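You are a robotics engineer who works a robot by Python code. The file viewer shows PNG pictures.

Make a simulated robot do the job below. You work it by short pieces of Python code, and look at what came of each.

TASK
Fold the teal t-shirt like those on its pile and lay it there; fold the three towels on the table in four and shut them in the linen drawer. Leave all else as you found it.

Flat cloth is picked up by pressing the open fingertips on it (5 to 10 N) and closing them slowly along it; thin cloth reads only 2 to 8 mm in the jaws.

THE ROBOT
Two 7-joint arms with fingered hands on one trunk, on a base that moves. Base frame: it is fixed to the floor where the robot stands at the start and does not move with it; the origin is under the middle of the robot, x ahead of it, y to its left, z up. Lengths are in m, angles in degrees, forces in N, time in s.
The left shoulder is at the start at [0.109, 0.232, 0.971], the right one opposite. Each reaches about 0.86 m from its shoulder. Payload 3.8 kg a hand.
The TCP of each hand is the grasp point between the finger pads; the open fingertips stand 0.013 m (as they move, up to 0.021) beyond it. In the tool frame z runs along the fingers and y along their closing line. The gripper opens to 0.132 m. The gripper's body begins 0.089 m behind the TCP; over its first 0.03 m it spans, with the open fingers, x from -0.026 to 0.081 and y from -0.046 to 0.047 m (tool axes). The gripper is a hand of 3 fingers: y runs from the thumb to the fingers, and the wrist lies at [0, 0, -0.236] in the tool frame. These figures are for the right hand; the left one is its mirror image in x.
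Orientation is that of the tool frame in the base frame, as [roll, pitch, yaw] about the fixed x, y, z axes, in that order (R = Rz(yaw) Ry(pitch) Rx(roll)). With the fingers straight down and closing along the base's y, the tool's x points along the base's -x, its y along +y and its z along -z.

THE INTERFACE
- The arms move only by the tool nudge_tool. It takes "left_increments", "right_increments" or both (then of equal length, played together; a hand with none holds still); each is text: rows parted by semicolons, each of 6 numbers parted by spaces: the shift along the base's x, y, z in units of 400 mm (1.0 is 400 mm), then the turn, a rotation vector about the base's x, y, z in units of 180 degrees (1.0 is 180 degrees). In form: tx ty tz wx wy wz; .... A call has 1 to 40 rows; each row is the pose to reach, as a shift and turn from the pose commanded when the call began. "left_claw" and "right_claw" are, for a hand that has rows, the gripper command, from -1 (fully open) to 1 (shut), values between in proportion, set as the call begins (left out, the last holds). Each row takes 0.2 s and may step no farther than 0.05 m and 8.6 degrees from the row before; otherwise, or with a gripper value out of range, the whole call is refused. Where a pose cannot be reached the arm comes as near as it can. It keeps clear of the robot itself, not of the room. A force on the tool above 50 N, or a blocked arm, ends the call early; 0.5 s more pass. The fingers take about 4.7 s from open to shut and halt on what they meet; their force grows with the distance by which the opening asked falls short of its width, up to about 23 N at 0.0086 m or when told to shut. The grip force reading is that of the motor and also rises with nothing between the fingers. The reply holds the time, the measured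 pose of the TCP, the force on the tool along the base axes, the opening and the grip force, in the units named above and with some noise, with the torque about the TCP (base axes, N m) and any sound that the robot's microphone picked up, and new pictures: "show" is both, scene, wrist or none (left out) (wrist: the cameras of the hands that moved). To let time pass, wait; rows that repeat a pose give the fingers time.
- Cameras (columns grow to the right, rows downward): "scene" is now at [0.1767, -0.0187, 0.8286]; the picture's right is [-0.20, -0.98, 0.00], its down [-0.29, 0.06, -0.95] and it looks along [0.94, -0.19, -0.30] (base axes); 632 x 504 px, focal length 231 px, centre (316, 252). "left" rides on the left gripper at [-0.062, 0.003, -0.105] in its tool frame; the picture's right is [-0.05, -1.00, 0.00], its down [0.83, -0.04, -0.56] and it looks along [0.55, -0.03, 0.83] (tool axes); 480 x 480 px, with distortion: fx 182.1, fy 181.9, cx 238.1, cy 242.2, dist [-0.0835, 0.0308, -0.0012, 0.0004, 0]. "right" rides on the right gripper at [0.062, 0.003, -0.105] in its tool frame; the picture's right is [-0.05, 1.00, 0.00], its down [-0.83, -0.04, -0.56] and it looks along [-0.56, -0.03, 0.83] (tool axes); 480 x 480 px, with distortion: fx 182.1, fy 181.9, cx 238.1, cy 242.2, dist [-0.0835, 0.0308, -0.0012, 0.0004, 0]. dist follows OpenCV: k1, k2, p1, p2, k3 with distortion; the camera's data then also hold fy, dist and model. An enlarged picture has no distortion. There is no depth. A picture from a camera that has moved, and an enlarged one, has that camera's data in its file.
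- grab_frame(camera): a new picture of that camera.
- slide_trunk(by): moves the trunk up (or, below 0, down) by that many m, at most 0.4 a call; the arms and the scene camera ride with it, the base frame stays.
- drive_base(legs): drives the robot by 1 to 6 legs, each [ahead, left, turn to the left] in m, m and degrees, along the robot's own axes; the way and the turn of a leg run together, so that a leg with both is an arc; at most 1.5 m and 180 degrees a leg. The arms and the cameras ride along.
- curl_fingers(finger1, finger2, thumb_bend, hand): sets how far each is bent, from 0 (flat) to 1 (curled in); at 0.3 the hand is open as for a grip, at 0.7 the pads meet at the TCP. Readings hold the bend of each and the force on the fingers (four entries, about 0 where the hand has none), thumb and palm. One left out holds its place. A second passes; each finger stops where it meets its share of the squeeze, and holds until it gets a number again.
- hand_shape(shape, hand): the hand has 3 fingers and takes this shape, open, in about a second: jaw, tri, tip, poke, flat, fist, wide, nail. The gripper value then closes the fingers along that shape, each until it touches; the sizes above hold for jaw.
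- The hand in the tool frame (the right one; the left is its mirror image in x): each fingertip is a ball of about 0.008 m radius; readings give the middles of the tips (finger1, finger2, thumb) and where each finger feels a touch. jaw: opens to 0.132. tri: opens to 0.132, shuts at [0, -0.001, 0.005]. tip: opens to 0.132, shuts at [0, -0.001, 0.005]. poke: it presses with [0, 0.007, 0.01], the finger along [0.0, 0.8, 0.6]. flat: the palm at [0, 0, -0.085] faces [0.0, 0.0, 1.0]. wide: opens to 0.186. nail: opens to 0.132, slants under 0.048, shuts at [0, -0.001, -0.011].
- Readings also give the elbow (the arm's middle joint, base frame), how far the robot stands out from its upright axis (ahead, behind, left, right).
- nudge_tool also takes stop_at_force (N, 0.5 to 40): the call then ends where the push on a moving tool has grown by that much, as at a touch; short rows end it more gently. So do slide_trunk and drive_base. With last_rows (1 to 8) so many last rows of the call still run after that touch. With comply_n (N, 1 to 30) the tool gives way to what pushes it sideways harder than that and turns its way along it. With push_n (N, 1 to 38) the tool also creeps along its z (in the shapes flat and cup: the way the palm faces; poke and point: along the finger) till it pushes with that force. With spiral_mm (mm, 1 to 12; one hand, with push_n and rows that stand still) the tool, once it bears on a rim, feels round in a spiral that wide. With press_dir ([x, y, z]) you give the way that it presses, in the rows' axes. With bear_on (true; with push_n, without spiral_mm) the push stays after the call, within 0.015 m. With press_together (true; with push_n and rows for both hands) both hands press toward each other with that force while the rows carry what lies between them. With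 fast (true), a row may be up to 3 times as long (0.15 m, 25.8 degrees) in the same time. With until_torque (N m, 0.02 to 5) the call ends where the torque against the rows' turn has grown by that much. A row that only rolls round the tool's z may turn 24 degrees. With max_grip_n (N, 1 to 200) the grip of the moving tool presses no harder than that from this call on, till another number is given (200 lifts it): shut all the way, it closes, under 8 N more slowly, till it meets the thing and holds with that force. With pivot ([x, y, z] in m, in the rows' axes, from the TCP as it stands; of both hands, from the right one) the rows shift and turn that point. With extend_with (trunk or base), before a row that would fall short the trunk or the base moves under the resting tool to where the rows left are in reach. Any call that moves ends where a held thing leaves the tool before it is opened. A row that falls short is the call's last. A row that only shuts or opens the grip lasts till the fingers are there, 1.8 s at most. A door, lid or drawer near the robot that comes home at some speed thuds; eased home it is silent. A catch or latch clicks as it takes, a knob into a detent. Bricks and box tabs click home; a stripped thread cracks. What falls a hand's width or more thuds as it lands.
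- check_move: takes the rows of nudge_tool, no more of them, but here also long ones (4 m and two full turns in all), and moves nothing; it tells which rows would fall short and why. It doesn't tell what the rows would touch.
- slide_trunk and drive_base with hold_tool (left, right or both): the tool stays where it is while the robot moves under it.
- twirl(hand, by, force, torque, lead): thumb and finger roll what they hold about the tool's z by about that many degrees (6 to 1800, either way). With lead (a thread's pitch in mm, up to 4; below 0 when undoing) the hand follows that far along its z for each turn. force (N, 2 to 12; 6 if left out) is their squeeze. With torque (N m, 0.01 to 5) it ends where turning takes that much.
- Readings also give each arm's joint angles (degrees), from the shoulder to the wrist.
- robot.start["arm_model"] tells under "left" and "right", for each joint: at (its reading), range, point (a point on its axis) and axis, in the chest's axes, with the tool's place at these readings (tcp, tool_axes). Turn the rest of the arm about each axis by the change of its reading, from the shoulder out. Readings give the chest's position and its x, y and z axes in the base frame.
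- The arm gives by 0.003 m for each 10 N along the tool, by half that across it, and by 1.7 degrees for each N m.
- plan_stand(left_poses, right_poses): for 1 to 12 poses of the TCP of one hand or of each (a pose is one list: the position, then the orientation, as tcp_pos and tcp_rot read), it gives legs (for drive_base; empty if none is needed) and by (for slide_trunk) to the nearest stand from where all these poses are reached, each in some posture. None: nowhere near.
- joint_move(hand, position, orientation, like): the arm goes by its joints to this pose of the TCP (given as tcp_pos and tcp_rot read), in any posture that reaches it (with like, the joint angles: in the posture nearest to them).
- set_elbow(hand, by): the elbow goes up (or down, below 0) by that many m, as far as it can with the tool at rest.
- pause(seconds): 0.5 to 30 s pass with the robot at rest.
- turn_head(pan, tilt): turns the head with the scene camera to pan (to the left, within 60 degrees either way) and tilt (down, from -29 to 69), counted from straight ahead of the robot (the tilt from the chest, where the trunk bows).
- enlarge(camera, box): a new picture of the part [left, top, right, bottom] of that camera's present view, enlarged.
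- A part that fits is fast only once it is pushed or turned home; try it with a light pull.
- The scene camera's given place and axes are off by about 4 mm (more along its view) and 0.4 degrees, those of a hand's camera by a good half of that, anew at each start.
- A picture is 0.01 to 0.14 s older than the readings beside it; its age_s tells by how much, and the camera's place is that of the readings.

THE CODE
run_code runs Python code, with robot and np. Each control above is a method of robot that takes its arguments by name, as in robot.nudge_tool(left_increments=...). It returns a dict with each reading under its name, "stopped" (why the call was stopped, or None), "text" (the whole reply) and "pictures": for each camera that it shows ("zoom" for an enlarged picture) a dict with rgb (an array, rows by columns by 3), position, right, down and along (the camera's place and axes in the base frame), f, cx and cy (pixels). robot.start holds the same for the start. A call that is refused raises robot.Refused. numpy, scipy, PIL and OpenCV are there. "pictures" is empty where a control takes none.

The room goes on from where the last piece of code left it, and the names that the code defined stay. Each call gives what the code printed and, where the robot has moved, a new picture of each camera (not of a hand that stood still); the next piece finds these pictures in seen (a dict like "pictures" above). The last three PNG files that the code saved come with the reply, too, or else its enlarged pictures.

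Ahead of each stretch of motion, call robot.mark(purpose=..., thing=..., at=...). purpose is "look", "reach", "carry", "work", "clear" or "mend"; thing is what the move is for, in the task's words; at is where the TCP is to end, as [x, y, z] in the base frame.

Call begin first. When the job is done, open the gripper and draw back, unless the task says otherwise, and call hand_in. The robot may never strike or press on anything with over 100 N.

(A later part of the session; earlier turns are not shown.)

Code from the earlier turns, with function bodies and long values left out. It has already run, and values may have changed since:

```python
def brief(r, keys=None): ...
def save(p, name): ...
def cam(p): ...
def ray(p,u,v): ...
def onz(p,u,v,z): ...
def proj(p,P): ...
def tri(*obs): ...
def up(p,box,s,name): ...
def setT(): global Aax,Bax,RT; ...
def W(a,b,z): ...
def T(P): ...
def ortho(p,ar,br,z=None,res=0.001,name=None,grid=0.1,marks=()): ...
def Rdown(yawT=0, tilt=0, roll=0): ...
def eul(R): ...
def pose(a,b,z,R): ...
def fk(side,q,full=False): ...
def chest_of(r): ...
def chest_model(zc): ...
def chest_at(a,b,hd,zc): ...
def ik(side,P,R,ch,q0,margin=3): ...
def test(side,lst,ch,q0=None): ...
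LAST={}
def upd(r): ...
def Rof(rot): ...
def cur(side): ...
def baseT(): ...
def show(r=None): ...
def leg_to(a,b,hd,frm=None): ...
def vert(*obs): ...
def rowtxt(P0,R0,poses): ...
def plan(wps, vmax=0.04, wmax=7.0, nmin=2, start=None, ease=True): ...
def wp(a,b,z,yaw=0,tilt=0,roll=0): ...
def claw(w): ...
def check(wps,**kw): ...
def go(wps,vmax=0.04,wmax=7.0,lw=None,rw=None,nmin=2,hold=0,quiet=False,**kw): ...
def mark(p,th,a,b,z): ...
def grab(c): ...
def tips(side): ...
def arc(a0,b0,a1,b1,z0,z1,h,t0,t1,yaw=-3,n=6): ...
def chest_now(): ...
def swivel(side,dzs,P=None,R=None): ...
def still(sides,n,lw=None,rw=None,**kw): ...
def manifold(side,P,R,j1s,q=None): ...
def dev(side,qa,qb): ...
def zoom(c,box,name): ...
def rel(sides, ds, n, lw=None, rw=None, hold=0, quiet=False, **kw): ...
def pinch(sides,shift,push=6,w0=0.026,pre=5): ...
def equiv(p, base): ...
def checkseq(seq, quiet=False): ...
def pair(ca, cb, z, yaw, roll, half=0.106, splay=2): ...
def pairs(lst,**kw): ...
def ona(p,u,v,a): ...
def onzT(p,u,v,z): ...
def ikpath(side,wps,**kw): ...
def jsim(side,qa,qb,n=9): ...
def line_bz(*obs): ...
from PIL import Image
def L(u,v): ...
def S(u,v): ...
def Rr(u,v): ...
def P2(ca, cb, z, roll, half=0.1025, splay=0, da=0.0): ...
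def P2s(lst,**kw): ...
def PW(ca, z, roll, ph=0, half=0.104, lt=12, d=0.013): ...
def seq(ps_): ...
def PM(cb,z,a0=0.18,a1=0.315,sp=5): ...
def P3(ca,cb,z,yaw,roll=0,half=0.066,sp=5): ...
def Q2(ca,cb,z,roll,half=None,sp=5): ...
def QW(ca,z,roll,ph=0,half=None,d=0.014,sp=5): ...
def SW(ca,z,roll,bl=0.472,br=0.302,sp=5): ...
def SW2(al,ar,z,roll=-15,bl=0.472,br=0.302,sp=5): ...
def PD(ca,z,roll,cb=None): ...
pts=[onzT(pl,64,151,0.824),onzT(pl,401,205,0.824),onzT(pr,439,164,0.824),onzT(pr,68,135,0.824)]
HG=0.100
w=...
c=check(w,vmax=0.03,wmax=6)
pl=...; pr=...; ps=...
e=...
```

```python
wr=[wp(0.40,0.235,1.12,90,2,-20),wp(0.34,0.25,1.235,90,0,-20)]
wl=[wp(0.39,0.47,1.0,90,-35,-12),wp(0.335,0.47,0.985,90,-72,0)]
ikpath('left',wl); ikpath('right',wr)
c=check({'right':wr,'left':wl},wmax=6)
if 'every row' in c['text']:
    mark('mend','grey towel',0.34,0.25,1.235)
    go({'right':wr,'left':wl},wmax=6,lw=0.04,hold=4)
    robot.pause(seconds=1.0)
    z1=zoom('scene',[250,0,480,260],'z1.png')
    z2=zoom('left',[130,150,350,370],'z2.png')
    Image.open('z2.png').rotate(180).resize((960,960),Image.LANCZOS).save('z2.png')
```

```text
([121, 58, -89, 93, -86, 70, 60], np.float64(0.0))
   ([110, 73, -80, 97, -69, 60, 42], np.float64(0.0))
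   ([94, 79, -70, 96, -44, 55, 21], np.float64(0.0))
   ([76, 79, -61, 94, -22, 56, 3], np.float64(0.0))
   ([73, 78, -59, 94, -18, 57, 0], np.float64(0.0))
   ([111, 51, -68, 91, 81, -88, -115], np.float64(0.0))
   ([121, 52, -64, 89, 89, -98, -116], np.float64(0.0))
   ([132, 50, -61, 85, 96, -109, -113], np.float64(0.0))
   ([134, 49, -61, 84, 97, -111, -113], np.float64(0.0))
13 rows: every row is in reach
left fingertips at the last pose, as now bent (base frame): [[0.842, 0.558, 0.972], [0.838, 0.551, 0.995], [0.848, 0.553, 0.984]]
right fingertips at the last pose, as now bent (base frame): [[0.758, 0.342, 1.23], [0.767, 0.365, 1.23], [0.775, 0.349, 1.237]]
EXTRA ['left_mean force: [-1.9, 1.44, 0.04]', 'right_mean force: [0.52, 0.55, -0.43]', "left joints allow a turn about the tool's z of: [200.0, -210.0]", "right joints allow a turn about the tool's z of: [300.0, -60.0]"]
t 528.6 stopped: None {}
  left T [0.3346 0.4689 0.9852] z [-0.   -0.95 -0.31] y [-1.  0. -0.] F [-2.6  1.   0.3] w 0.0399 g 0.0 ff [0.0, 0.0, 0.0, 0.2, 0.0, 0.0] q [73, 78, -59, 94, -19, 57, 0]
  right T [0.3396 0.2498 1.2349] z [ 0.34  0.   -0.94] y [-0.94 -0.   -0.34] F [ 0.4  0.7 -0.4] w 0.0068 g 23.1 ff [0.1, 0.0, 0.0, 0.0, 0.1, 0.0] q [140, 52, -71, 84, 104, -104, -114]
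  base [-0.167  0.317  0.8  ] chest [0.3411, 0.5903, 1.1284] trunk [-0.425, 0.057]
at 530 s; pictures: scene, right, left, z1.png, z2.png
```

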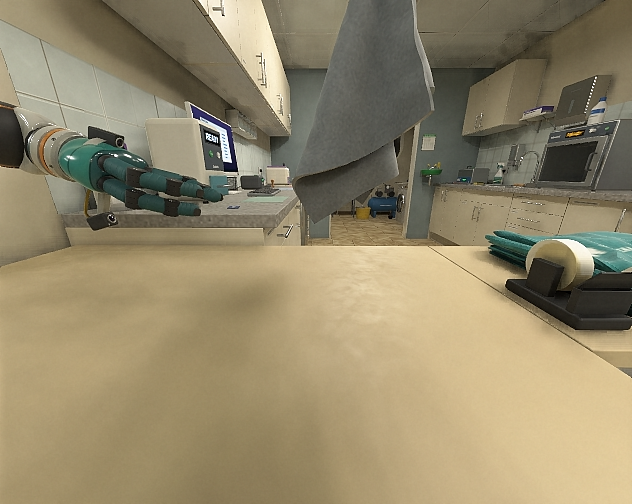

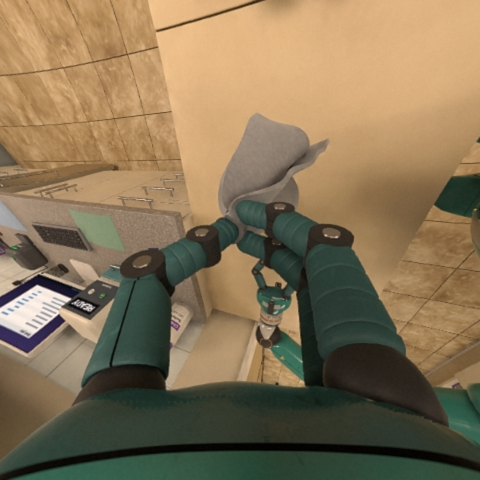

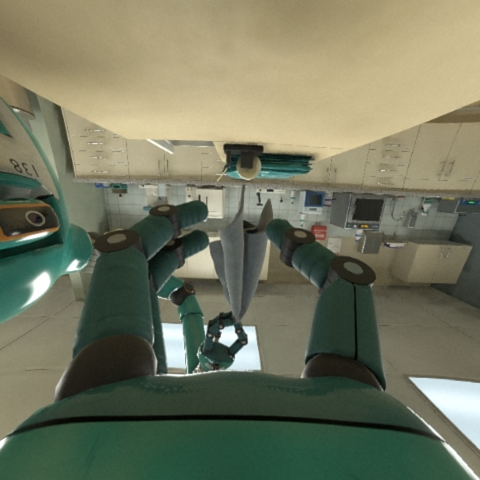

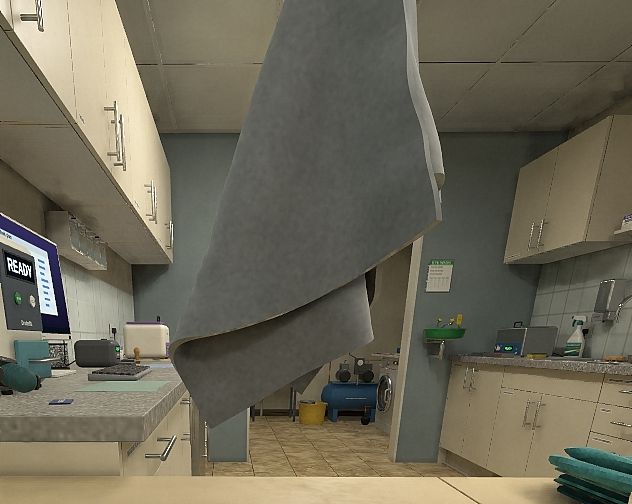

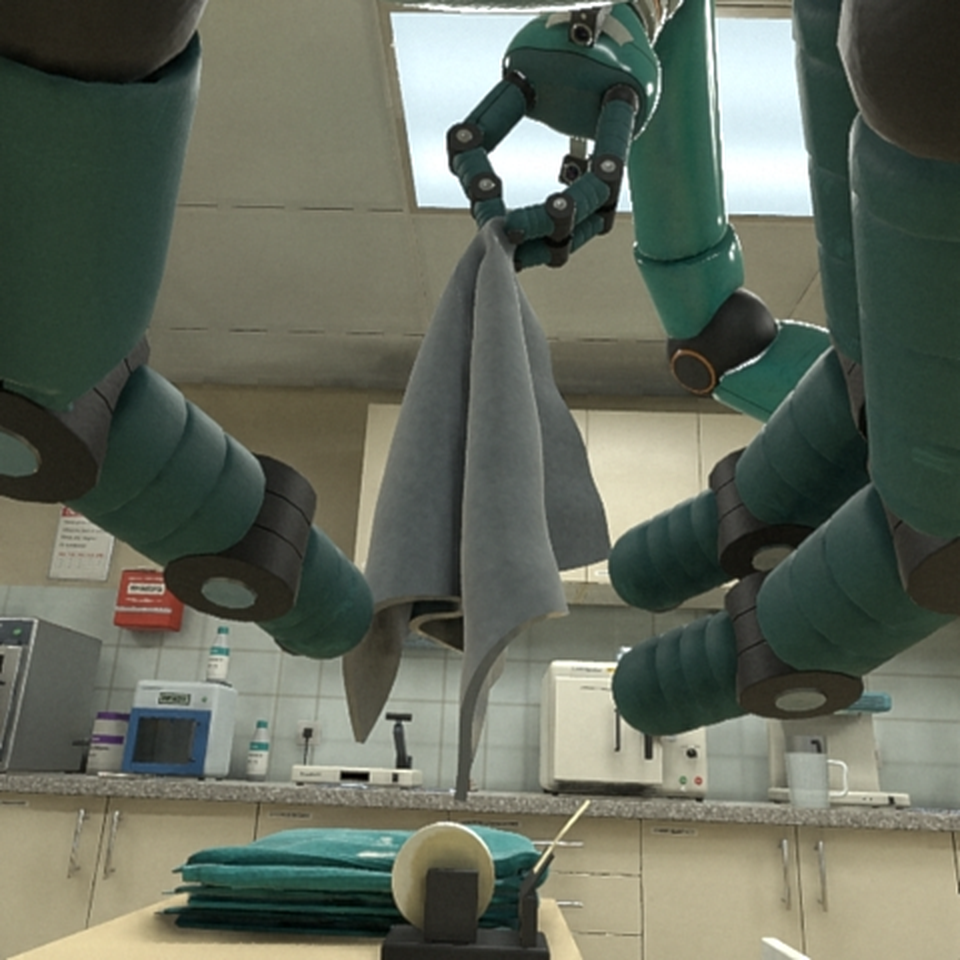

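```python
def L(u,v): return (z2,479.5-u/2,479.5-v/2)
for k,l,s in [('A2',(460,799),(212,428)),('fold',(566,612),(170,345)),('edge',(472,680),(186,388)),('B2',(361,741),(301,393)),('A1',(608,562),(440,220)),('long edge',(505,655),(372,340))]:
    X,e=tri(L(*l),(z1,*s)); print(k,T(X).round(3),e)
```

```text
A2 [0.344 0.328 0.951] [0.0011, 0.0011]
fold [0.312 0.352 1.008] [0.0006, 0.0006]
edge [0.341 0.346 0.983] [0.0035, 0.0035]
B2 [0.391 0.259 0.97 ] [0.0012, 0.0012]
A1 [0.28  0.214 1.066] [0.0001, 0.0001]
long edge [0.331 0.226 1.012] [0.0014, 0.0014]
at 530 s; pictures: none, as the robot has not moved
```

```python
wl=[wp(0.342,0.385,0.969,90,-96),wp(0.342,0.323,0.977,90,-98)]
c=check({'left':wl},vmax=0.025)
if 'every row' in c['text']:
    mark('mend','grey towel',0.342,0.323,0.977)
    go({'left':wl},vmax=0.025,wmax=6,lw=0.03)
    z1=zoom('scene',[255,150,385,250],'z1.png')
    z2=zoom('left',[150,130,330,310],'z2.png')
```

```text
7 rows: every row is in reach
left fingertips at the last pose, as now bent (base frame): [[0.769, 0.423, 0.966], [0.77, 0.427, 0.989], [0.823, 0.405, 0.977]]
EXTRA ["left joints allow a turn about the tool's z of: [190.0, -230.0]"]
t 536.0 stopped: None {}
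  left T [0.3421 0.3232 0.9768] z [-0.   -0.99  0.14] y [-1.    0.    0.01] F [-2.3  1.7  1. ] w 0.0298 g 0.1 ff [0.0, 0.0, 0.0, 0.0, 0.0, 0.0] q [64, 52, -53, 89, -7, 47, -16]
  right T [0.3395 0.2499 1.235 ] z [ 0.34  0.   -0.94] y [-0.94 -0.   -0.34] F [ 0.1  0.8 -0.5] w 0.0068 g 23.1 ff [0.0, 0.0, 0.0, 0.2, 0.0, 0.0] q [140, 52, -71, 84, 104, -104, -114]
  base [-0.167  0.317  0.8  ] chest [0.3412, 0.5902, 1.1281] trunk [-0.425, 0.057]
at 536 s; pictures: scene, left, z1.png, z2.png
```

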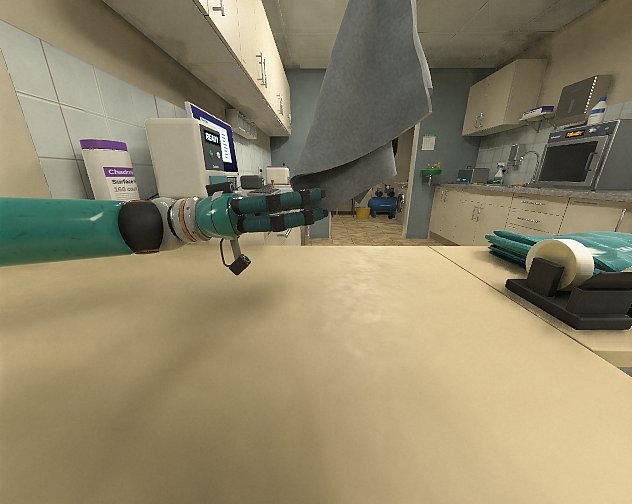

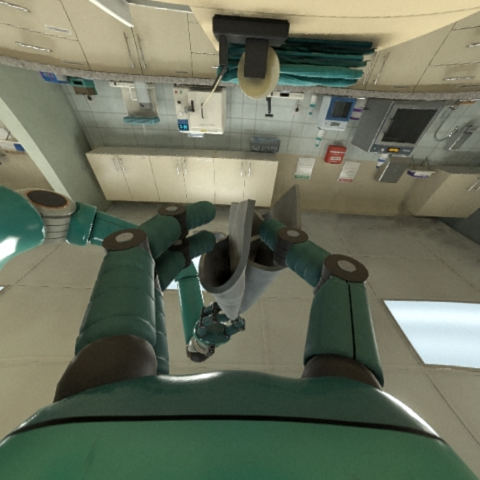

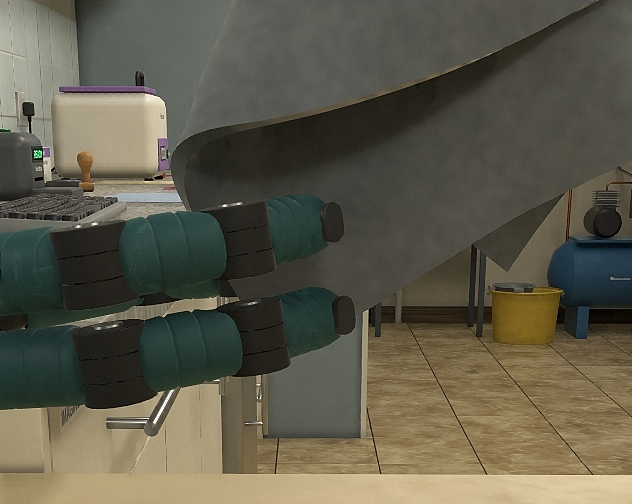

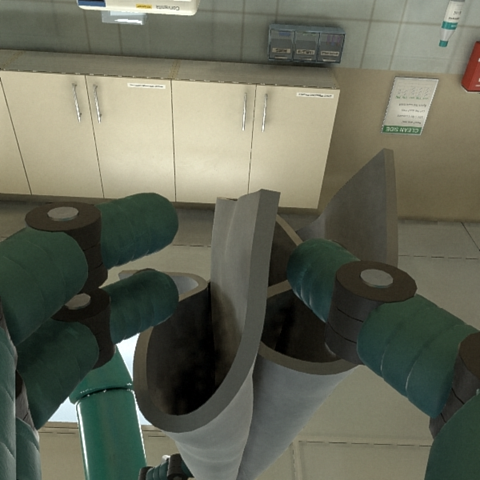

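```python
still(['left'],2,lw=0)
wl1=[wp(0.343,0.36,1.04,90,-92),wp(0.345,0.42,1.13,90,-75,-3)]
wr1=[wp(0.338,0.24,1.20,90,5,-18),wp(0.335,0.215,1.14,90,20,-12)]
wl2=[wp(0.347,0.43,1.17,90,-60,-6),wp(0.35,0.44,1.23,90,-25,-12),wp(0.355,0.44,1.26,90,12,-18)]
wr2=[wp(0.333,0.21,1.135,90,28,-10),wp(0.32,0.20,1.10,90,50,-5),wp(0.31,0.22,1.055,90,70,0)]
ikpath('left',wl1+wl2); ikpath('right',wr1+wr2)
c=check({'left':wl1+wl2,'right':wr1+wr2},wmax=6)
if 'every row' in c['text'] and LAST['left_grasp_force']>15:
    mark('mend','grey towel',0.355,0.44,1.26)
    go({'left':wl1,'right':wr1},wmax=6,quiet=True)
    go({'left':wl2,'right':wr2},wmax=6,rw=0.04,hold=2)
    robot.pause(seconds=1.5)
    z1=zoom('scene',[130,0,430,330],'z1.png')
    z2=zoom('right',[90,90,390,390],'z2.png')
    Image.open('z2.png').rotate(180).resize((720,720),Image.LANCZOS).save('z2.png')
```

```text
EXTRA ['left_mean force: [-1.54, 2.28, 1.06]', 'right_mean force: [0.46, 0.57, -0.55]']
t 538.1 stopped: None {}
  left T [0.3421 0.3231 0.9765] z [-0.   -0.99  0.14] y [-1.    0.    0.01] F [-2.4  1.7  1.1] w 0.0 g 22.7 ff [0.1, 0.0, 0.1, 0.0, 0.0, 0.1] q [64, 52, -53, 88, -7, 47, -16]
  right T [0.3396 0.2498 1.235 ] z [ 0.34  0.   -0.94] y [-0.94 -0.   -0.34] F [ 0.2  0.7 -0.5] w 0.0068 g 22.9 ff [0.0, 0.0, 0.0, 0.1, 0.0, 0.1] q [140, 52, -71, 84, 104, -104, -114]
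  base [-0.167  0.317  0.8  ] chest [0.3412, 0.5902, 1.1281] trunk [-0.425, 0.057]
   ([66, 55, -53, 91, -7, 46, -14], np.float64(0.0))
   ([80, 73, -56, 97, -11, 49, 4], np.float64(0.0))
   ([102, 80, -63, 94, -27, 60, 26], np.float64(0.0))
   ([121, 76, -69, 89, -44, 74, 42], np.float64(0.0))
   ([135, 68, -75, 83, -57, 89, 49], np.float64(0.0))
   ([145, 58, -81, 77, -67, 101, 53], np.float64(0.0))
   ([150, 49, -87, 73, -74, 109, 54], np.float64(0.0))
   ([150, 49, -87, 73, -74, 109, 54], np.float64(0.0))
   ([137, 55, -71, 88, 105, -101, -113], np.float64(0.0))
   ([119, 71, -64, 100, 114, -82, -120], np.float64(0.0))
   ([100, 81, -57, 104, 130, -65, -135], np.float64(0.0))
   ([78, 81, -50, 107, 148, -51, -155], np.float64(0.0))
   ([75, 80, -49, 107, 151, -49, -159], np.float64(0.0))
20 rows: every row is in reach
left fingertips at the last pose, as now bent (base frame): [[0.853, 0.537, 1.255], [0.846, 0.515, 1.251], [0.859, 0.522, 1.258]]
right fingertips at the last pose, as now bent (base frame): [[0.723, 0.336, 1.043], [0.726, 0.344, 1.065], [0.737, 0.333, 1.055]]
EXTRA ["left joints allow a turn about the tool's z of: [220.0, -200.0]", "right joints allow a turn about the tool's z of: [300.0, -50.0]"]
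EXTRA ['left_mean force: [0.1, 0.12, -0.13]', 'right_mean force: [2.41, -0.81, 0.91]', "left joints allow a turn about the tool's z of: [220.0, -120.0]", "right joints allow a turn about the tool's z of: [340.0, -40.0]"]
t 544.5 stopped: None {}
  left T [0.3544 0.4394 1.2611] z [ 0.3   0.21 -0.93] y [-0.95  0.   -0.31] F [ 0.1  0.  -0.1] w 0.0 g 22.7 ff [0.0, 0.0, 0.0, 0.0, 0.0, 0.0] q [151, 49, -88, 73, -73, 108, 54]
  right T [0.3104 0.2192 1.0554] z [ 0.01  0.94 -0.35] y [-1.    0.01  0.  ] F [2.5 0.1 0.9] w 0.0415 g 0.0 ff [0.1, 0.1, 0.0, 0.1, 0.0, 0.1] q [69, 77, -40, 107, 145, -52, -153]
  base [-0.167  0.317  0.8  ] chest [0.3416, 0.5903, 1.1278] trunk [-0.425, 0.057]
at 547 s; pictures: scene, right, left, z1.png, z2.png
```

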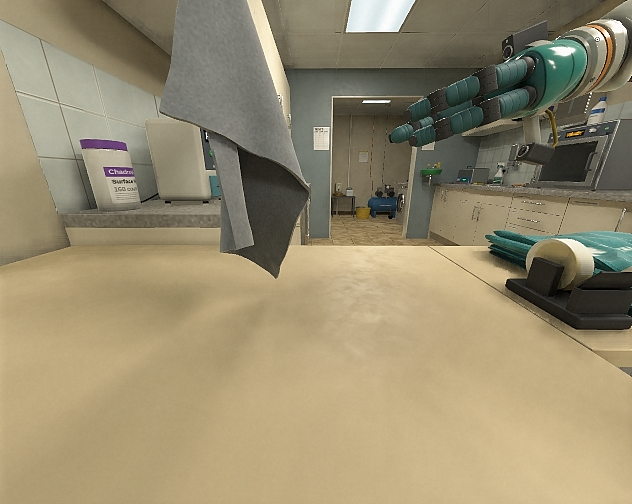

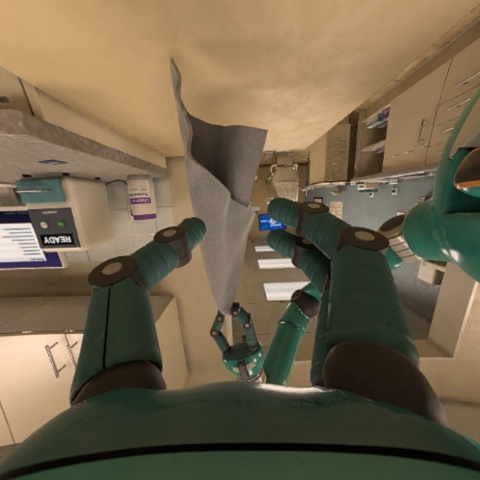

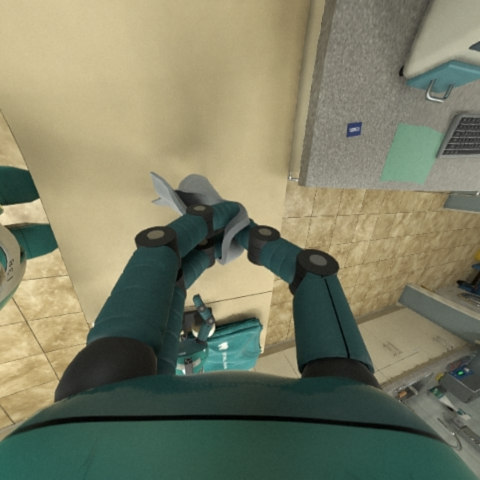

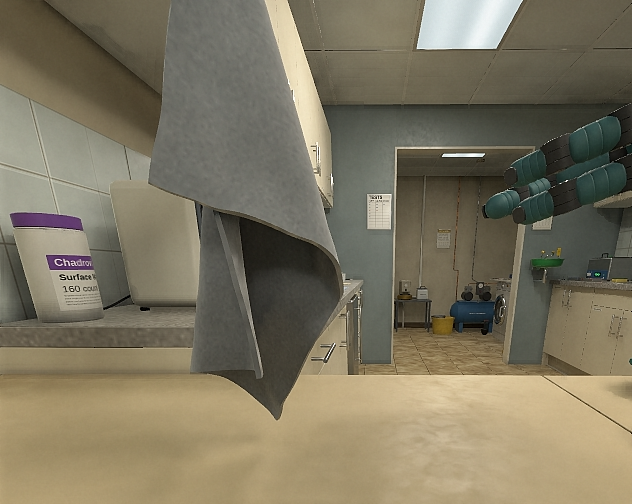

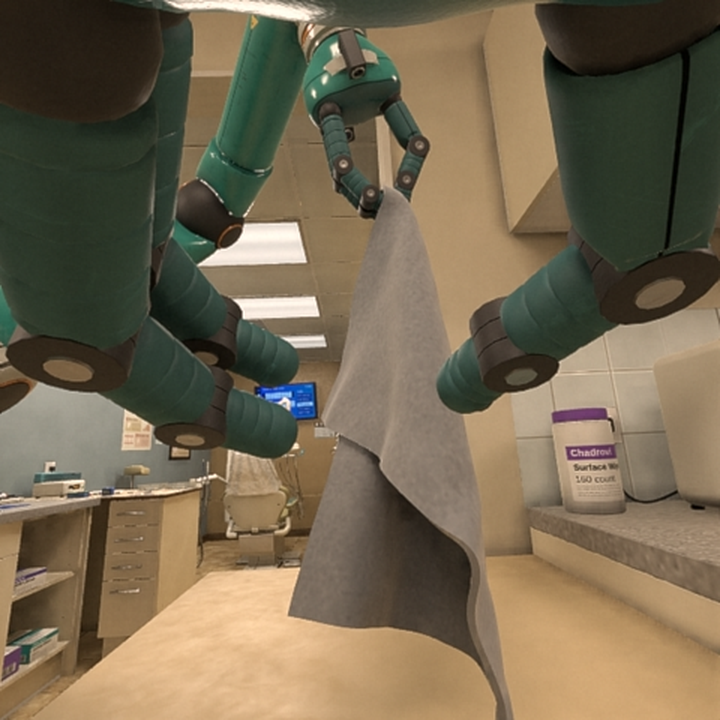

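```python
pl=grab('left'); ps=grab('scene'); pr=grab('right')
def Rr(u,v): return (z2,479.5-u*2/3,479.5-v*2/3)
pts={}
for k,r_,s_ in [('A1',(324,422),(149,182)),('e1',(348,440),(205,204)),('e2',(379,460),(300,237)),('up',(341,370),(163,95))]:
    X,e=tri(Rr(*r_),(z1,*s_)); pts[k]=T(X); print(k,T(X).round(3),e)
X,e=tri((pl,151,172),(z1,149,182)); print(T(X).round(3),e)
c0=T(cur('left')[0]); print(c0, pts['A1']-c0, pts['A1']-pts['e1'])
```

```text
A1 [0.282 0.463 1.062] [0.0002, 0.0002]
e1 [0.302 0.438 1.049] [0.0037, 0.0037]
e2 [0.323 0.376 1.031] [0.0017, 0.0017]
up [0.298 0.454 1.11 ] [0.0041, 0.0041]
[0.286 0.47  1.063] [0.0036, 0.0036]
[0.35440414 0.4394085  1.2611    ] [-0.07216052  0.0236738  -0.19905267] [-0.01990025  0.02556243  0.01344413]
at 551 s; pictures: none, as the robot has not moved
```

```python
for tl,rl in [(0,0),(-8,0),(-14,6)]:
    wl=[wp(0.35,0.42,1.25,148,(12+tl)/2,(-18+rl)/2),wp(0.34,0.40,1.24,205,tl,rl)]
    wr=[wp(0.305,0.23,1.06,75,70),wp(0.305,0.255,1.065,60,70)]
    ikpath('left',wl)
    c=check({'left':wl,'right':wr},wmax=6)
ikpath('right',wr+[wp(0.355,0.34,1.045,60,70)])
```

```text
([151, 49, -89, 71, -73, 109, 57], np.float64(0.0))
   ([152, 43, -93, 62, -68, 112, 72], np.float64(0.0))
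   ([155, 38, -106, 52, -55, 112, 87], np.float64(0.0))
   ([156, 36, -114, 48, -45, 111, 105], np.float64(0.0))
   ([158, 37, -117, 51, -39, 107, 128], np.float64(0.0))
   ([160, 40, -120, 56, -35, 102, 150], np.float64(0.0))
   ([161, 40, -120, 57, -34, 101, 153], np.float64(0.0))
20 rows: every row is in reach
left fingertips at the last pose, as now bent (base frame): [[0.812, 0.485, 1.234], [0.836, 0.486, 1.232], [0.824, 0.496, 1.237]]
right fingertips at the last pose, as now bent (base frame): [[0.721, 0.392, 1.052], [0.727, 0.397, 1.075], [0.76, 0.349, 1.064]]
   ([151, 49, -88, 72, -73, 109, 57], np.float64(0.0))
   ([151, 45, -91, 64, -69, 111, 74], np.float64(0.0))
   ([152, 42, -96, 57, -61, 112, 92], np.float64(0.0))
   ([153, 41, -99, 56, -56, 110, 113], np.float64(0.0))
   ([155, 43, -102, 61, -53, 105, 137], np.float64(0.0))
   ([157, 45, -105, 65, -51, 101, 159], np.float64(0.0))
   ([157, 45, -105, 66, -50, 100, 163], np.float64(0.0))
20 rows: every row is in reach
left fingertips at the last pose, as now bent (base frame): [[0.813, 0.485, 1.232], [0.837, 0.486, 1.234], [0.824, 0.496, 1.237]]
right fingertips at the last pose, as now bent (base frame): [[0.721, 0.392, 1.052], [0.727, 0.397, 1.075], [0.76, 0.349, 1.064]]
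   ([151, 49, -88, 72, -73, 108, 57], np.float64(0.0))
   ([150, 46, -90, 65, -68, 111, 74], np.float64(0.0))
   ([150, 44, -91, 59, -62, 111, 94], np.float64(0.0))
   ([150, 46, -93, 62, -59, 107, 117], np.float64(0.0))
   ([153, 49, -95, 70, -58, 100, 143], np.float64(0.0))
   ([156, 51, -98, 76, -58, 95, 167], np.float64(0.0))
   ([159, 51, -103, 77, -55, 92, 169], np.float64(0.0))
20 rows: every row is in reach
left fingertips at the last pose, as now bent (base frame): [[0.814, 0.484, 1.231], [0.838, 0.486, 1.236], [0.824, 0.496, 1.236]]
right fingertips at the last pose, as now bent (base frame): [[0.721, 0.392, 1.052], [0.727, 0.397, 1.075], [0.76, 0.349, 1.064]]
   ([68, 79, -40, 110, 144, -47, -150], np.float64(0.0))
   ([82, 90, -60, 130, 111, -15, -107], np.float64(0.0))
   ([77, 67, -48, 126, 60, -33, -61], np.float64(0.0))
   ([78, 62, -50, 123, 57, -34, -61], np.float64(0.0))
at 556 s; pictures: scene
```

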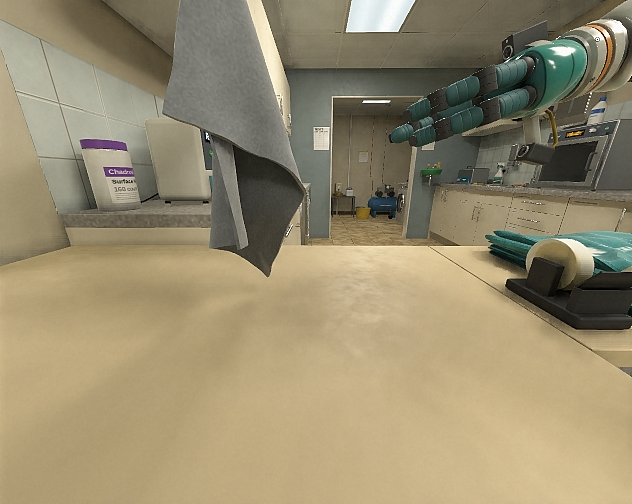

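```python
wl=[wp(0.35,0.42,1.255,150,5,-10),wp(0.34,0.40,1.25,210,-3,0)]
wr=[wp(0.318,0.225,1.06,86,70),wp(0.33,0.245,1.068,82,70)]
c=check({'left':wl,'right':wr},wmax=6)
if 'every row' in c['text']:
    mark('mend','grey towel',0.33,0.245,1.068)
    go({'left':wl,'right':wr},wmax=6,hold=2)
    robot.pause(seconds=1.5)
    z1=zoom('scene',[220,30,420,230],'z1.png')
    z2=zoom('right',[120,100,360,340],'z2.png')
    Image.open('z2.png').rotate(180).resize((720,720),Image.LANCZOS).save('z2.png')
```

```text
20 rows: every row is in reach
left fingertips at the last pose, as now bent (base frame): [[0.813, 0.484, 1.243], [0.837, 0.487, 1.243], [0.823, 0.496, 1.247]]
right fingertips at the last pose, as now bent (base frame): [[0.734, 0.365, 1.055], [0.738, 0.373, 1.078], [0.786, 0.34, 1.067]]
EXTRA ['left_mean force: [-0.02, 0.1, -0.48]', 'right_mean force: [2.43, -0.56, 0.81]', "left joints allow a turn about the tool's z of: [340.0, -10.0]", "right joints allow a turn about the tool's z of: [330.0, -50.0]"]
t 561.2 stopped: None {}
  left T [0.3401 0.4005 1.2496] z [ 0.04  0.03 -1.  ] y [ 0.5  -0.87 -0.  ] F [-0.1 -0.  -0.6] w 0.0 g 22.9 ff [0.0, 0.1, 0.0, 0.1, 0.0, 0.1] q [157, 42, -108, 58, -45, 104, 163]
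  right T [0.3296 0.2453 1.0682] z [ 0.13  0.93 -0.34] y [-0.99  0.14 -0.  ] F [2.5 0.2 0.8] w 0.0415 g 0.0 ff [0.0, 0.0, 0.0, 0.0, 0.0, 0.0] q [68, 72, -34, 110, 129, -46, -136]
  base [-0.167  0.317  0.8  ] chest [0.3414, 0.5902, 1.1282] trunk [-0.425, 0.057]
at 563 s; pictures: scene, right, left, z1.png, z2.png
```

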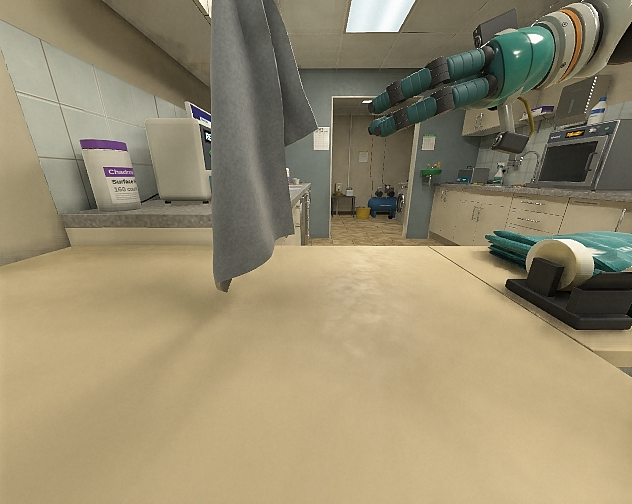

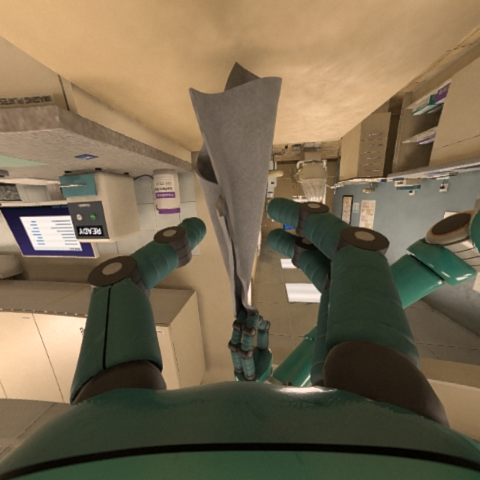

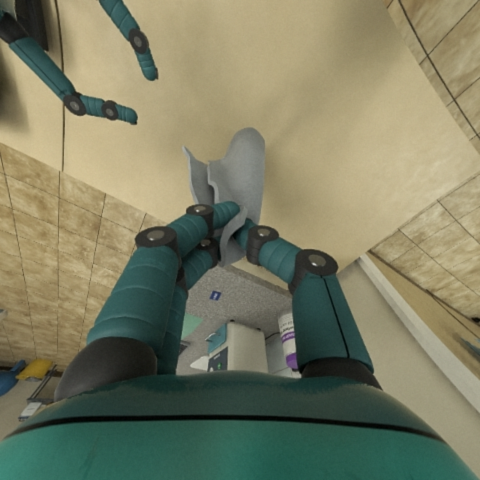

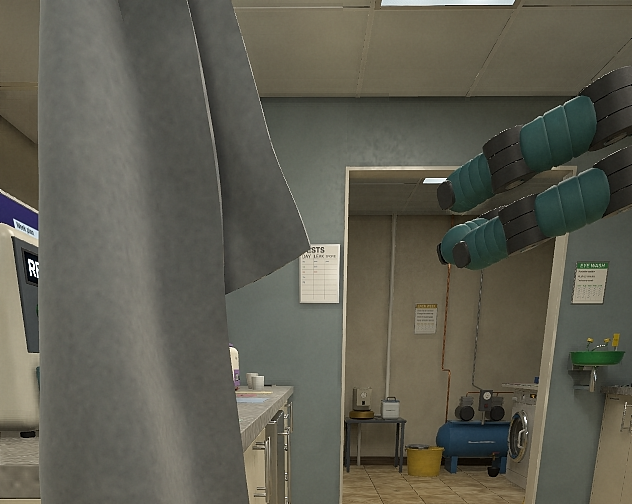

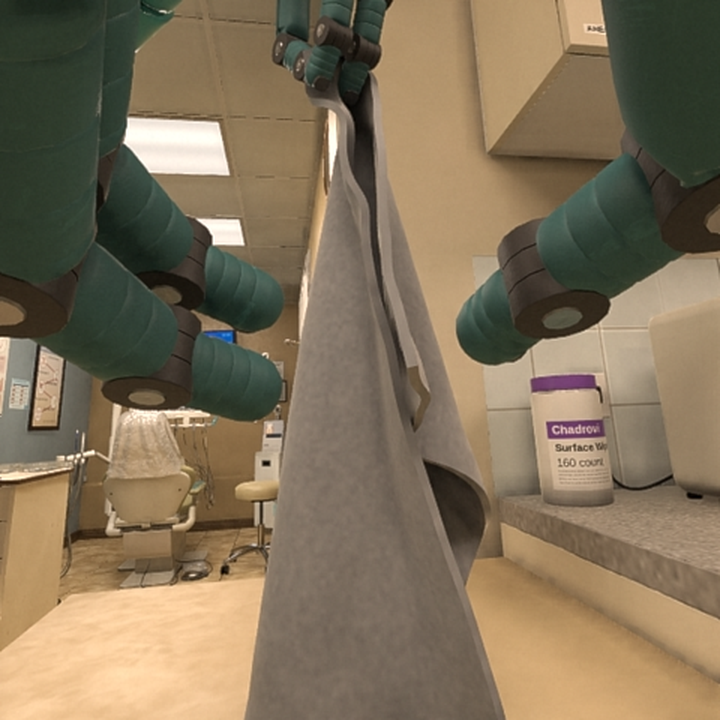

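```python
pl=grab('left')
for k,r_,s_ in [('A1',(413,367),(311,249)),('e1',(426,398),(268,273)),('e2',(415,428),(228,293)),('up',(384,240),(262,110)),('front edge',(412,420),(224,270))]:
    X,e=tri(Rr(*r_),(z1,*s_)); print(k,T(X).round(3),e)
X,e=tri((pl,183,146),(z1,311,249)); print(T(X).round(3),e)
```

```text
A1 [0.359 0.319 1.065] [0.0017, 0.0017]
e1 [0.369 0.342 1.055] [0.0025, 0.0025]
e2 [0.369 0.363 1.044] [0.0038, 0.0038]
up [0.355 0.343 1.124] [0.0012, 0.0012]
front edge [0.367 0.365 1.051] [0.0075, 0.0075]
[0.361 0.32  1.067] [0.0011, 0.0011]
at 563 s; pictures: none, as the robot has not moved
```

```python
mark('mend','grey towel',0.362,0.339,1.077)
go({'right':[wp(0.355,0.295,1.085,83,68),wp(0.362,0.339,1.077,83,67)]},vmax=0.025,rw=0.032)
z1=zoom('scene',[240,70,380,180],'z1.png')
z2=zoom('right',[140,120,340,320],'z2.png')
Image.open('z2.png').rotate(180).resize((720,720),Image.LANCZOS).save('z2.png')
```

```text
EXTRA ["right joints allow a turn about the tool's z of: [330.0, -50.0]"]
t 564.5 stopped: None {}
  left T [0.3403 0.4006 1.2493] z [ 0.04  0.03 -1.  ] y [ 0.5  -0.87 -0.01] F [-0.3  0.3 -0.4] w 0.0 g 23.6 ff [0.1, 0.0, 0.0, 0.0, 0.1, 0.0] q [157, 42, -108, 58, -45, 104, 163]
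  right T [0.3622 0.3399 1.0769] z [ 0.11  0.92 -0.39] y [-0.99  0.12  0.  ] F [2.5 0.4 0.7] w 0.0315 g 0.0 ff [0.1, 0.0, 0.1, 0.0, 0.0, 0.0] q [85, 59, -47, 102, 118, -44, -124]
  base [-0.167  0.317  0.8  ] chest [0.3418, 0.5902, 1.1275] trunk [-0.425, 0.057]
at 565 s; pictures: scene, right, z1.png, z2.png
```

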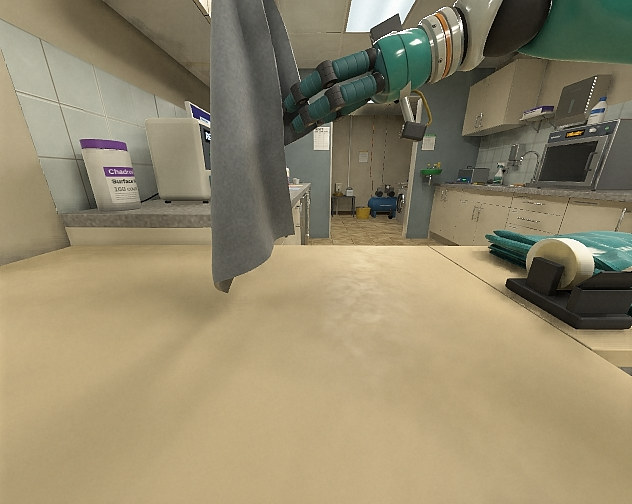

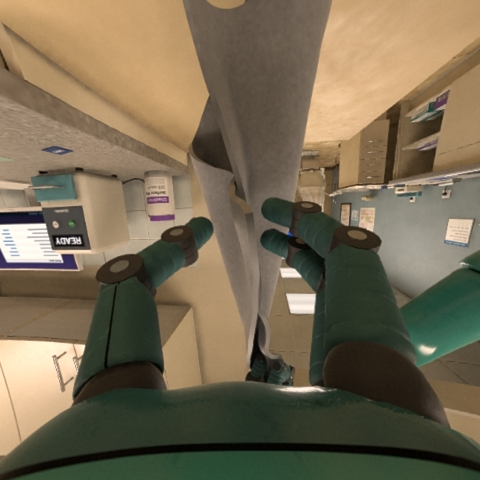

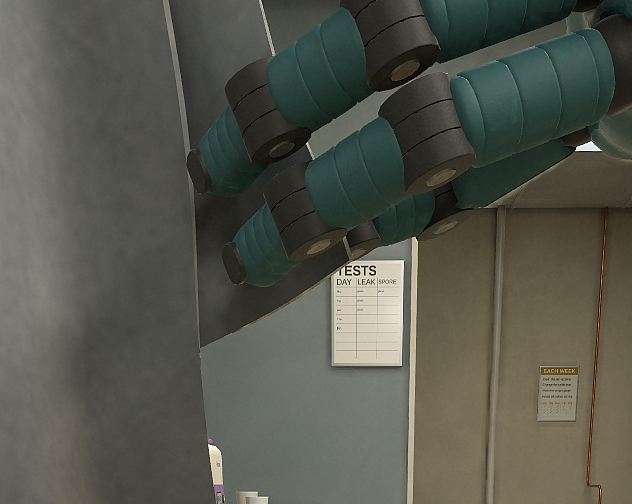

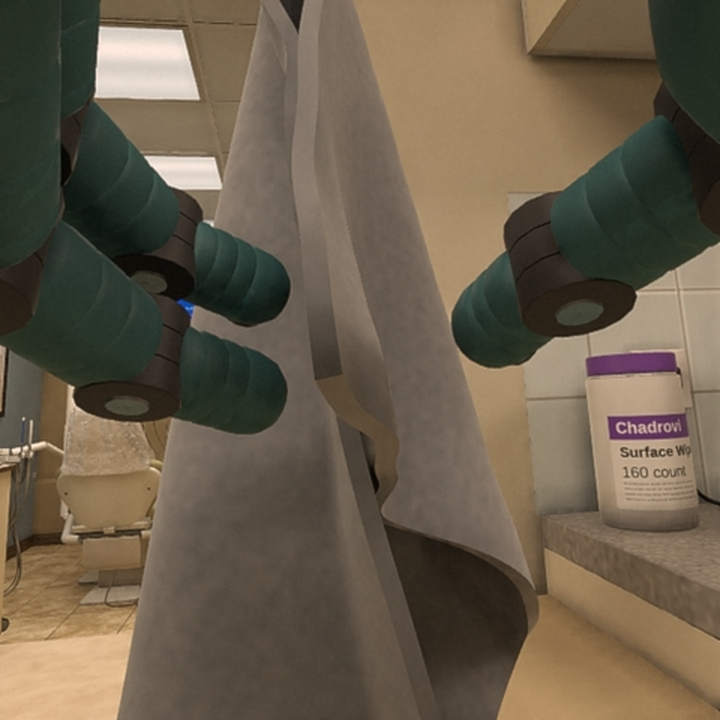

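```python
still(['right'],2,rw=0)
CB=0.35; E=0.285
def PG(ca,z,roll,ph=0,half=0.10,lt=14,d=0.0):
    da=d*np.sin(np.radians(ph)); dz=-d*np.cos(np.radians(ph))
    return {'left':wp(ca,CB+half,z,90,lt,-roll),'right':wp(ca+da,CB-half,z+dz,90,0,-roll)}
e=PG(E-0.01,1.19,15)
wl=[wp(0.33,0.415,1.245,170,0,-4),wp(0.305,0.435,1.22,128,7,-10),e['left']]
wr=[wp(0.345,0.305,1.10,86,52,-4),wp(0.31,0.265,1.145,88,26,-10),e['right']]
print([round(np.linalg.norm(a[0]-b[0]),3) for a,b in zip(wl,wr)])
c=check({'right':wr,'left':wl},wmax=6.5)
if 'every row' in c['text'] and LAST['right_grasp_force']>15:
    mark('mend','grey towel',E-0.01,CB-0.1,1.19)
    go({'right':wr,'left':wl},wmax=6.5,hold=3)
    pl=grab('left'); pr=grab('right'); ps=grab('scene')
```

```text
EXTRA ['left_mean force: [-0.39, 0.28, -0.39]', 'right_mean force: [2.58, -0.53, 0.68]']
t 568.2 stopped: None {}
  left T [0.3402 0.4005 1.2494] z [ 0.04  0.03 -1.  ] y [ 0.5  -0.87 -0.01] F [-0.5  0.2 -0.5] w 0.0 g 22.2 ff [0.0, 0.0, 0.1, 0.0, 0.0, 0.0] q [157, 42, -108, 58, -45, 104, 163]
  right T [0.3619 0.3394 1.077 ] z [ 0.11  0.92 -0.39] y [-0.99  0.12 -0.  ] F [2.6 0.5 0.7] w 0.0 g 23.3 ff [0.1, 0.0, 0.0, 0.0, 0.0, 0.0] q [85, 59, -47, 102, 118, -44, -124]
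  base [-0.167  0.317  0.8  ] chest [0.3417, 0.5901, 1.1275] trunk [-0.425, 0.057]
[np.float64(0.183), np.float64(0.186), np.float64(0.2)]
19 rows: every row is in reach
left fingertips at the last pose, as now bent (base frame): [[0.781, 0.575, 1.186], [0.776, 0.552, 1.182], [0.786, 0.56, 1.188]]
right fingertips at the last pose, as now bent (base frame): [[0.702, 0.365, 1.183], [0.71, 0.388, 1.183], [0.716, 0.372, 1.187]]
EXTRA ['left_mean force: [0.35, 0.32, 0.26]', 'right_mean force: [0.73, 0.52, -0.38]', "left joints allow a turn about the tool's z of: [240.0, -110.0]", "right joints allow a turn about the tool's z of: [280.0, -70.0]"]
t 572.8 stopped: None {}
  left T [0.2753 0.4492 1.1901] z [ 0.25  0.25 -0.94] y [-0.97 -0.01 -0.25] F [0.4 0.5 0.5] w 0.0 g 22.9 ff [0.1, 0.0, 0.0, 0.1, 0.0, 0.0] q [153, 58, -93, 100, -65, 102, 71]
  right T [0.2754 0.2498 1.1894] z [ 0.26  0.   -0.97] y [-0.97  0.   -0.26] F [ 0.5  0.7 -0.5] w 0.0 g 22.9 ff [0.0, 0.0, 0.0, 0.0, 0.0, 0.0] q [137, 56, -68, 100, 110, -103, -102]
  base [-0.167  0.317  0.8  ] chest [0.3415, 0.5902, 1.1281] trunk [-0.425, 0.057]
at 573 s; pictures: scene, right, left
```

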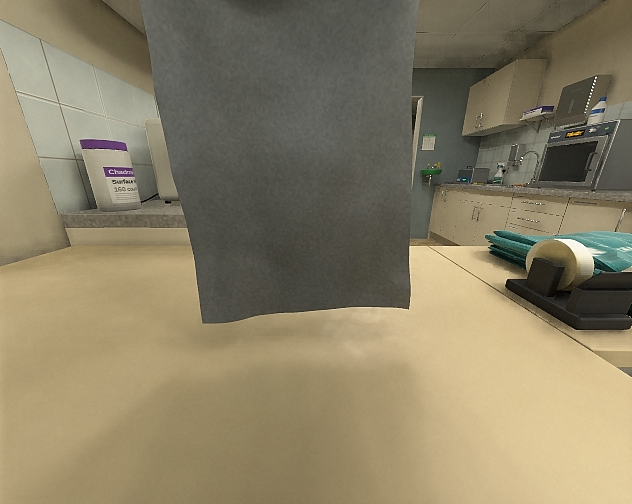

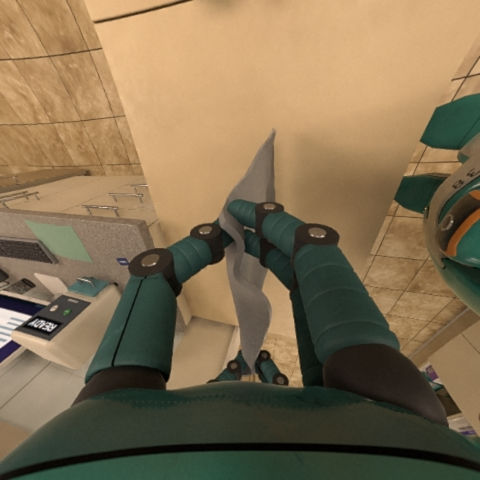

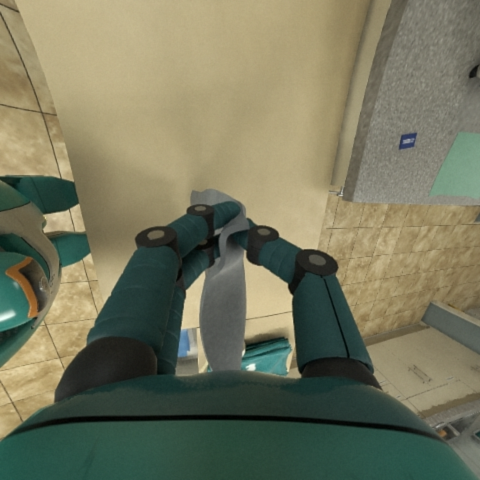

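```python
X,e=tri((pl,190,191),(ps,202,323)); print('L',T(X).round(3),e)
X,e=tri((pr,274,128),(ps,409,309)); print('R',T(X).round(3),e)
for u,v in [(141,0),(155,100),(418,0),(412,100),(300,310)]: print((u,v),ona(ps,u,v,0.275).round(3))
z1=zoom('left',[150,140,330,380],'z1.png'); z2=zoom('right',[160,110,340,380],'z2.png')
```

```text
L [0.253 0.45  0.85 ] [0.0, 0.0]
R [0.288 0.2   0.848] [0.002, 0.002]
(141, 0) [0.275 0.467 1.148]
(155, 100) [0.275 0.47  1.076]
(418, 0) [0.275 0.237 1.147]
(412, 100) [0.275 0.233 1.076]
(300, 310) [0.275 0.34  0.854]
at 576 s; pictures: z1.png, z2.png
```

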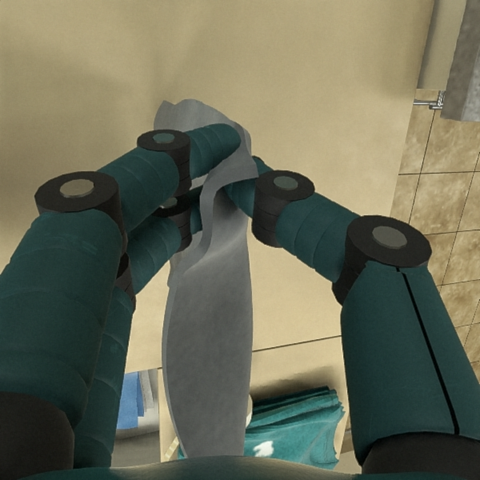

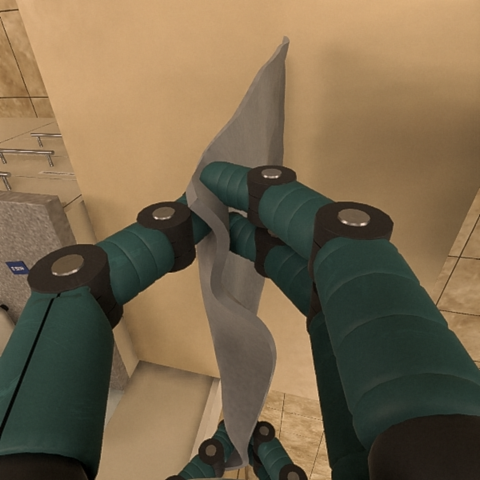

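```python
kw=dict(half=0.108,lt=17)
w=seq([PG(E-0.01,1.171,15,**kw),PG(E+0.015,1.156,15,**kw),PG(E+0.065,1.125,15,**kw),PG(E+0.13,1.065,15,**kw),PG(E+0.195,0.997,18,**kw)])
c=check(w,vmax=0.028)
if 'every row' in c['text']:
    mark('work','grey towel',E+0.195,CB-0.108,0.997)
    go(w,vmax=0.028)
    ps=grab('scene'); pl=grab('left'); pr=grab('right')
    ims=[ortho(p,(0.2,0.55),(0.15,0.53),0.823,0.001,None,0.05) for p in (ps,pl,pr)]
    Image.fromarray(np.hstack(ims)).save('o.png')
    z1=zoom('scene',[190,150,430,350],'z1.png')
```

```text
12 rows: every row is in reach
left fingertips at the last pose, as now bent (base frame): [[0.975, 0.509, 0.993], [0.969, 0.487, 0.986], [0.98, 0.494, 0.996]]
right fingertips at the last pose, as now bent (base frame): [[0.891, 0.282, 0.992], [0.898, 0.306, 0.99], [0.903, 0.291, 0.996]]
EXTRA ["left joints allow a turn about the tool's z of: [220.0, -110.0]", "right joints allow a turn about the tool's z of: [300.0, -40.0]"]
t 579.1 stopped: None {}
  left T [0.4792 0.4579 0.9964] z [ 0.3   0.29 -0.91] y [-0.95  0.   -0.31] F [ 0.5 -1.9  0. ] w 0.0 g 23.1 ff [0.1, 0.1, 0.1, 0.0, 0.1, 0.0] q [129, 41, -103, 71, -86, 81, 56]
  right T [0.4794 0.2425 0.9976] z [ 0.31  0.   -0.95] y [-0.95  0.   -0.31] F [ 0.4  3.  -0.2] w 0.0 g 23.7 ff [0.1, 0.0, 0.0, 0.0, 0.0, 0.0] q [117, 44, -80, 73, 87, -82, -124]
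  base [-0.167  0.317  0.8  ] chest [0.3418, 0.5901, 1.127] trunk [-0.425, 0.057]
at 580 s; pictures: scene, right, left, o.png, z1.png
```

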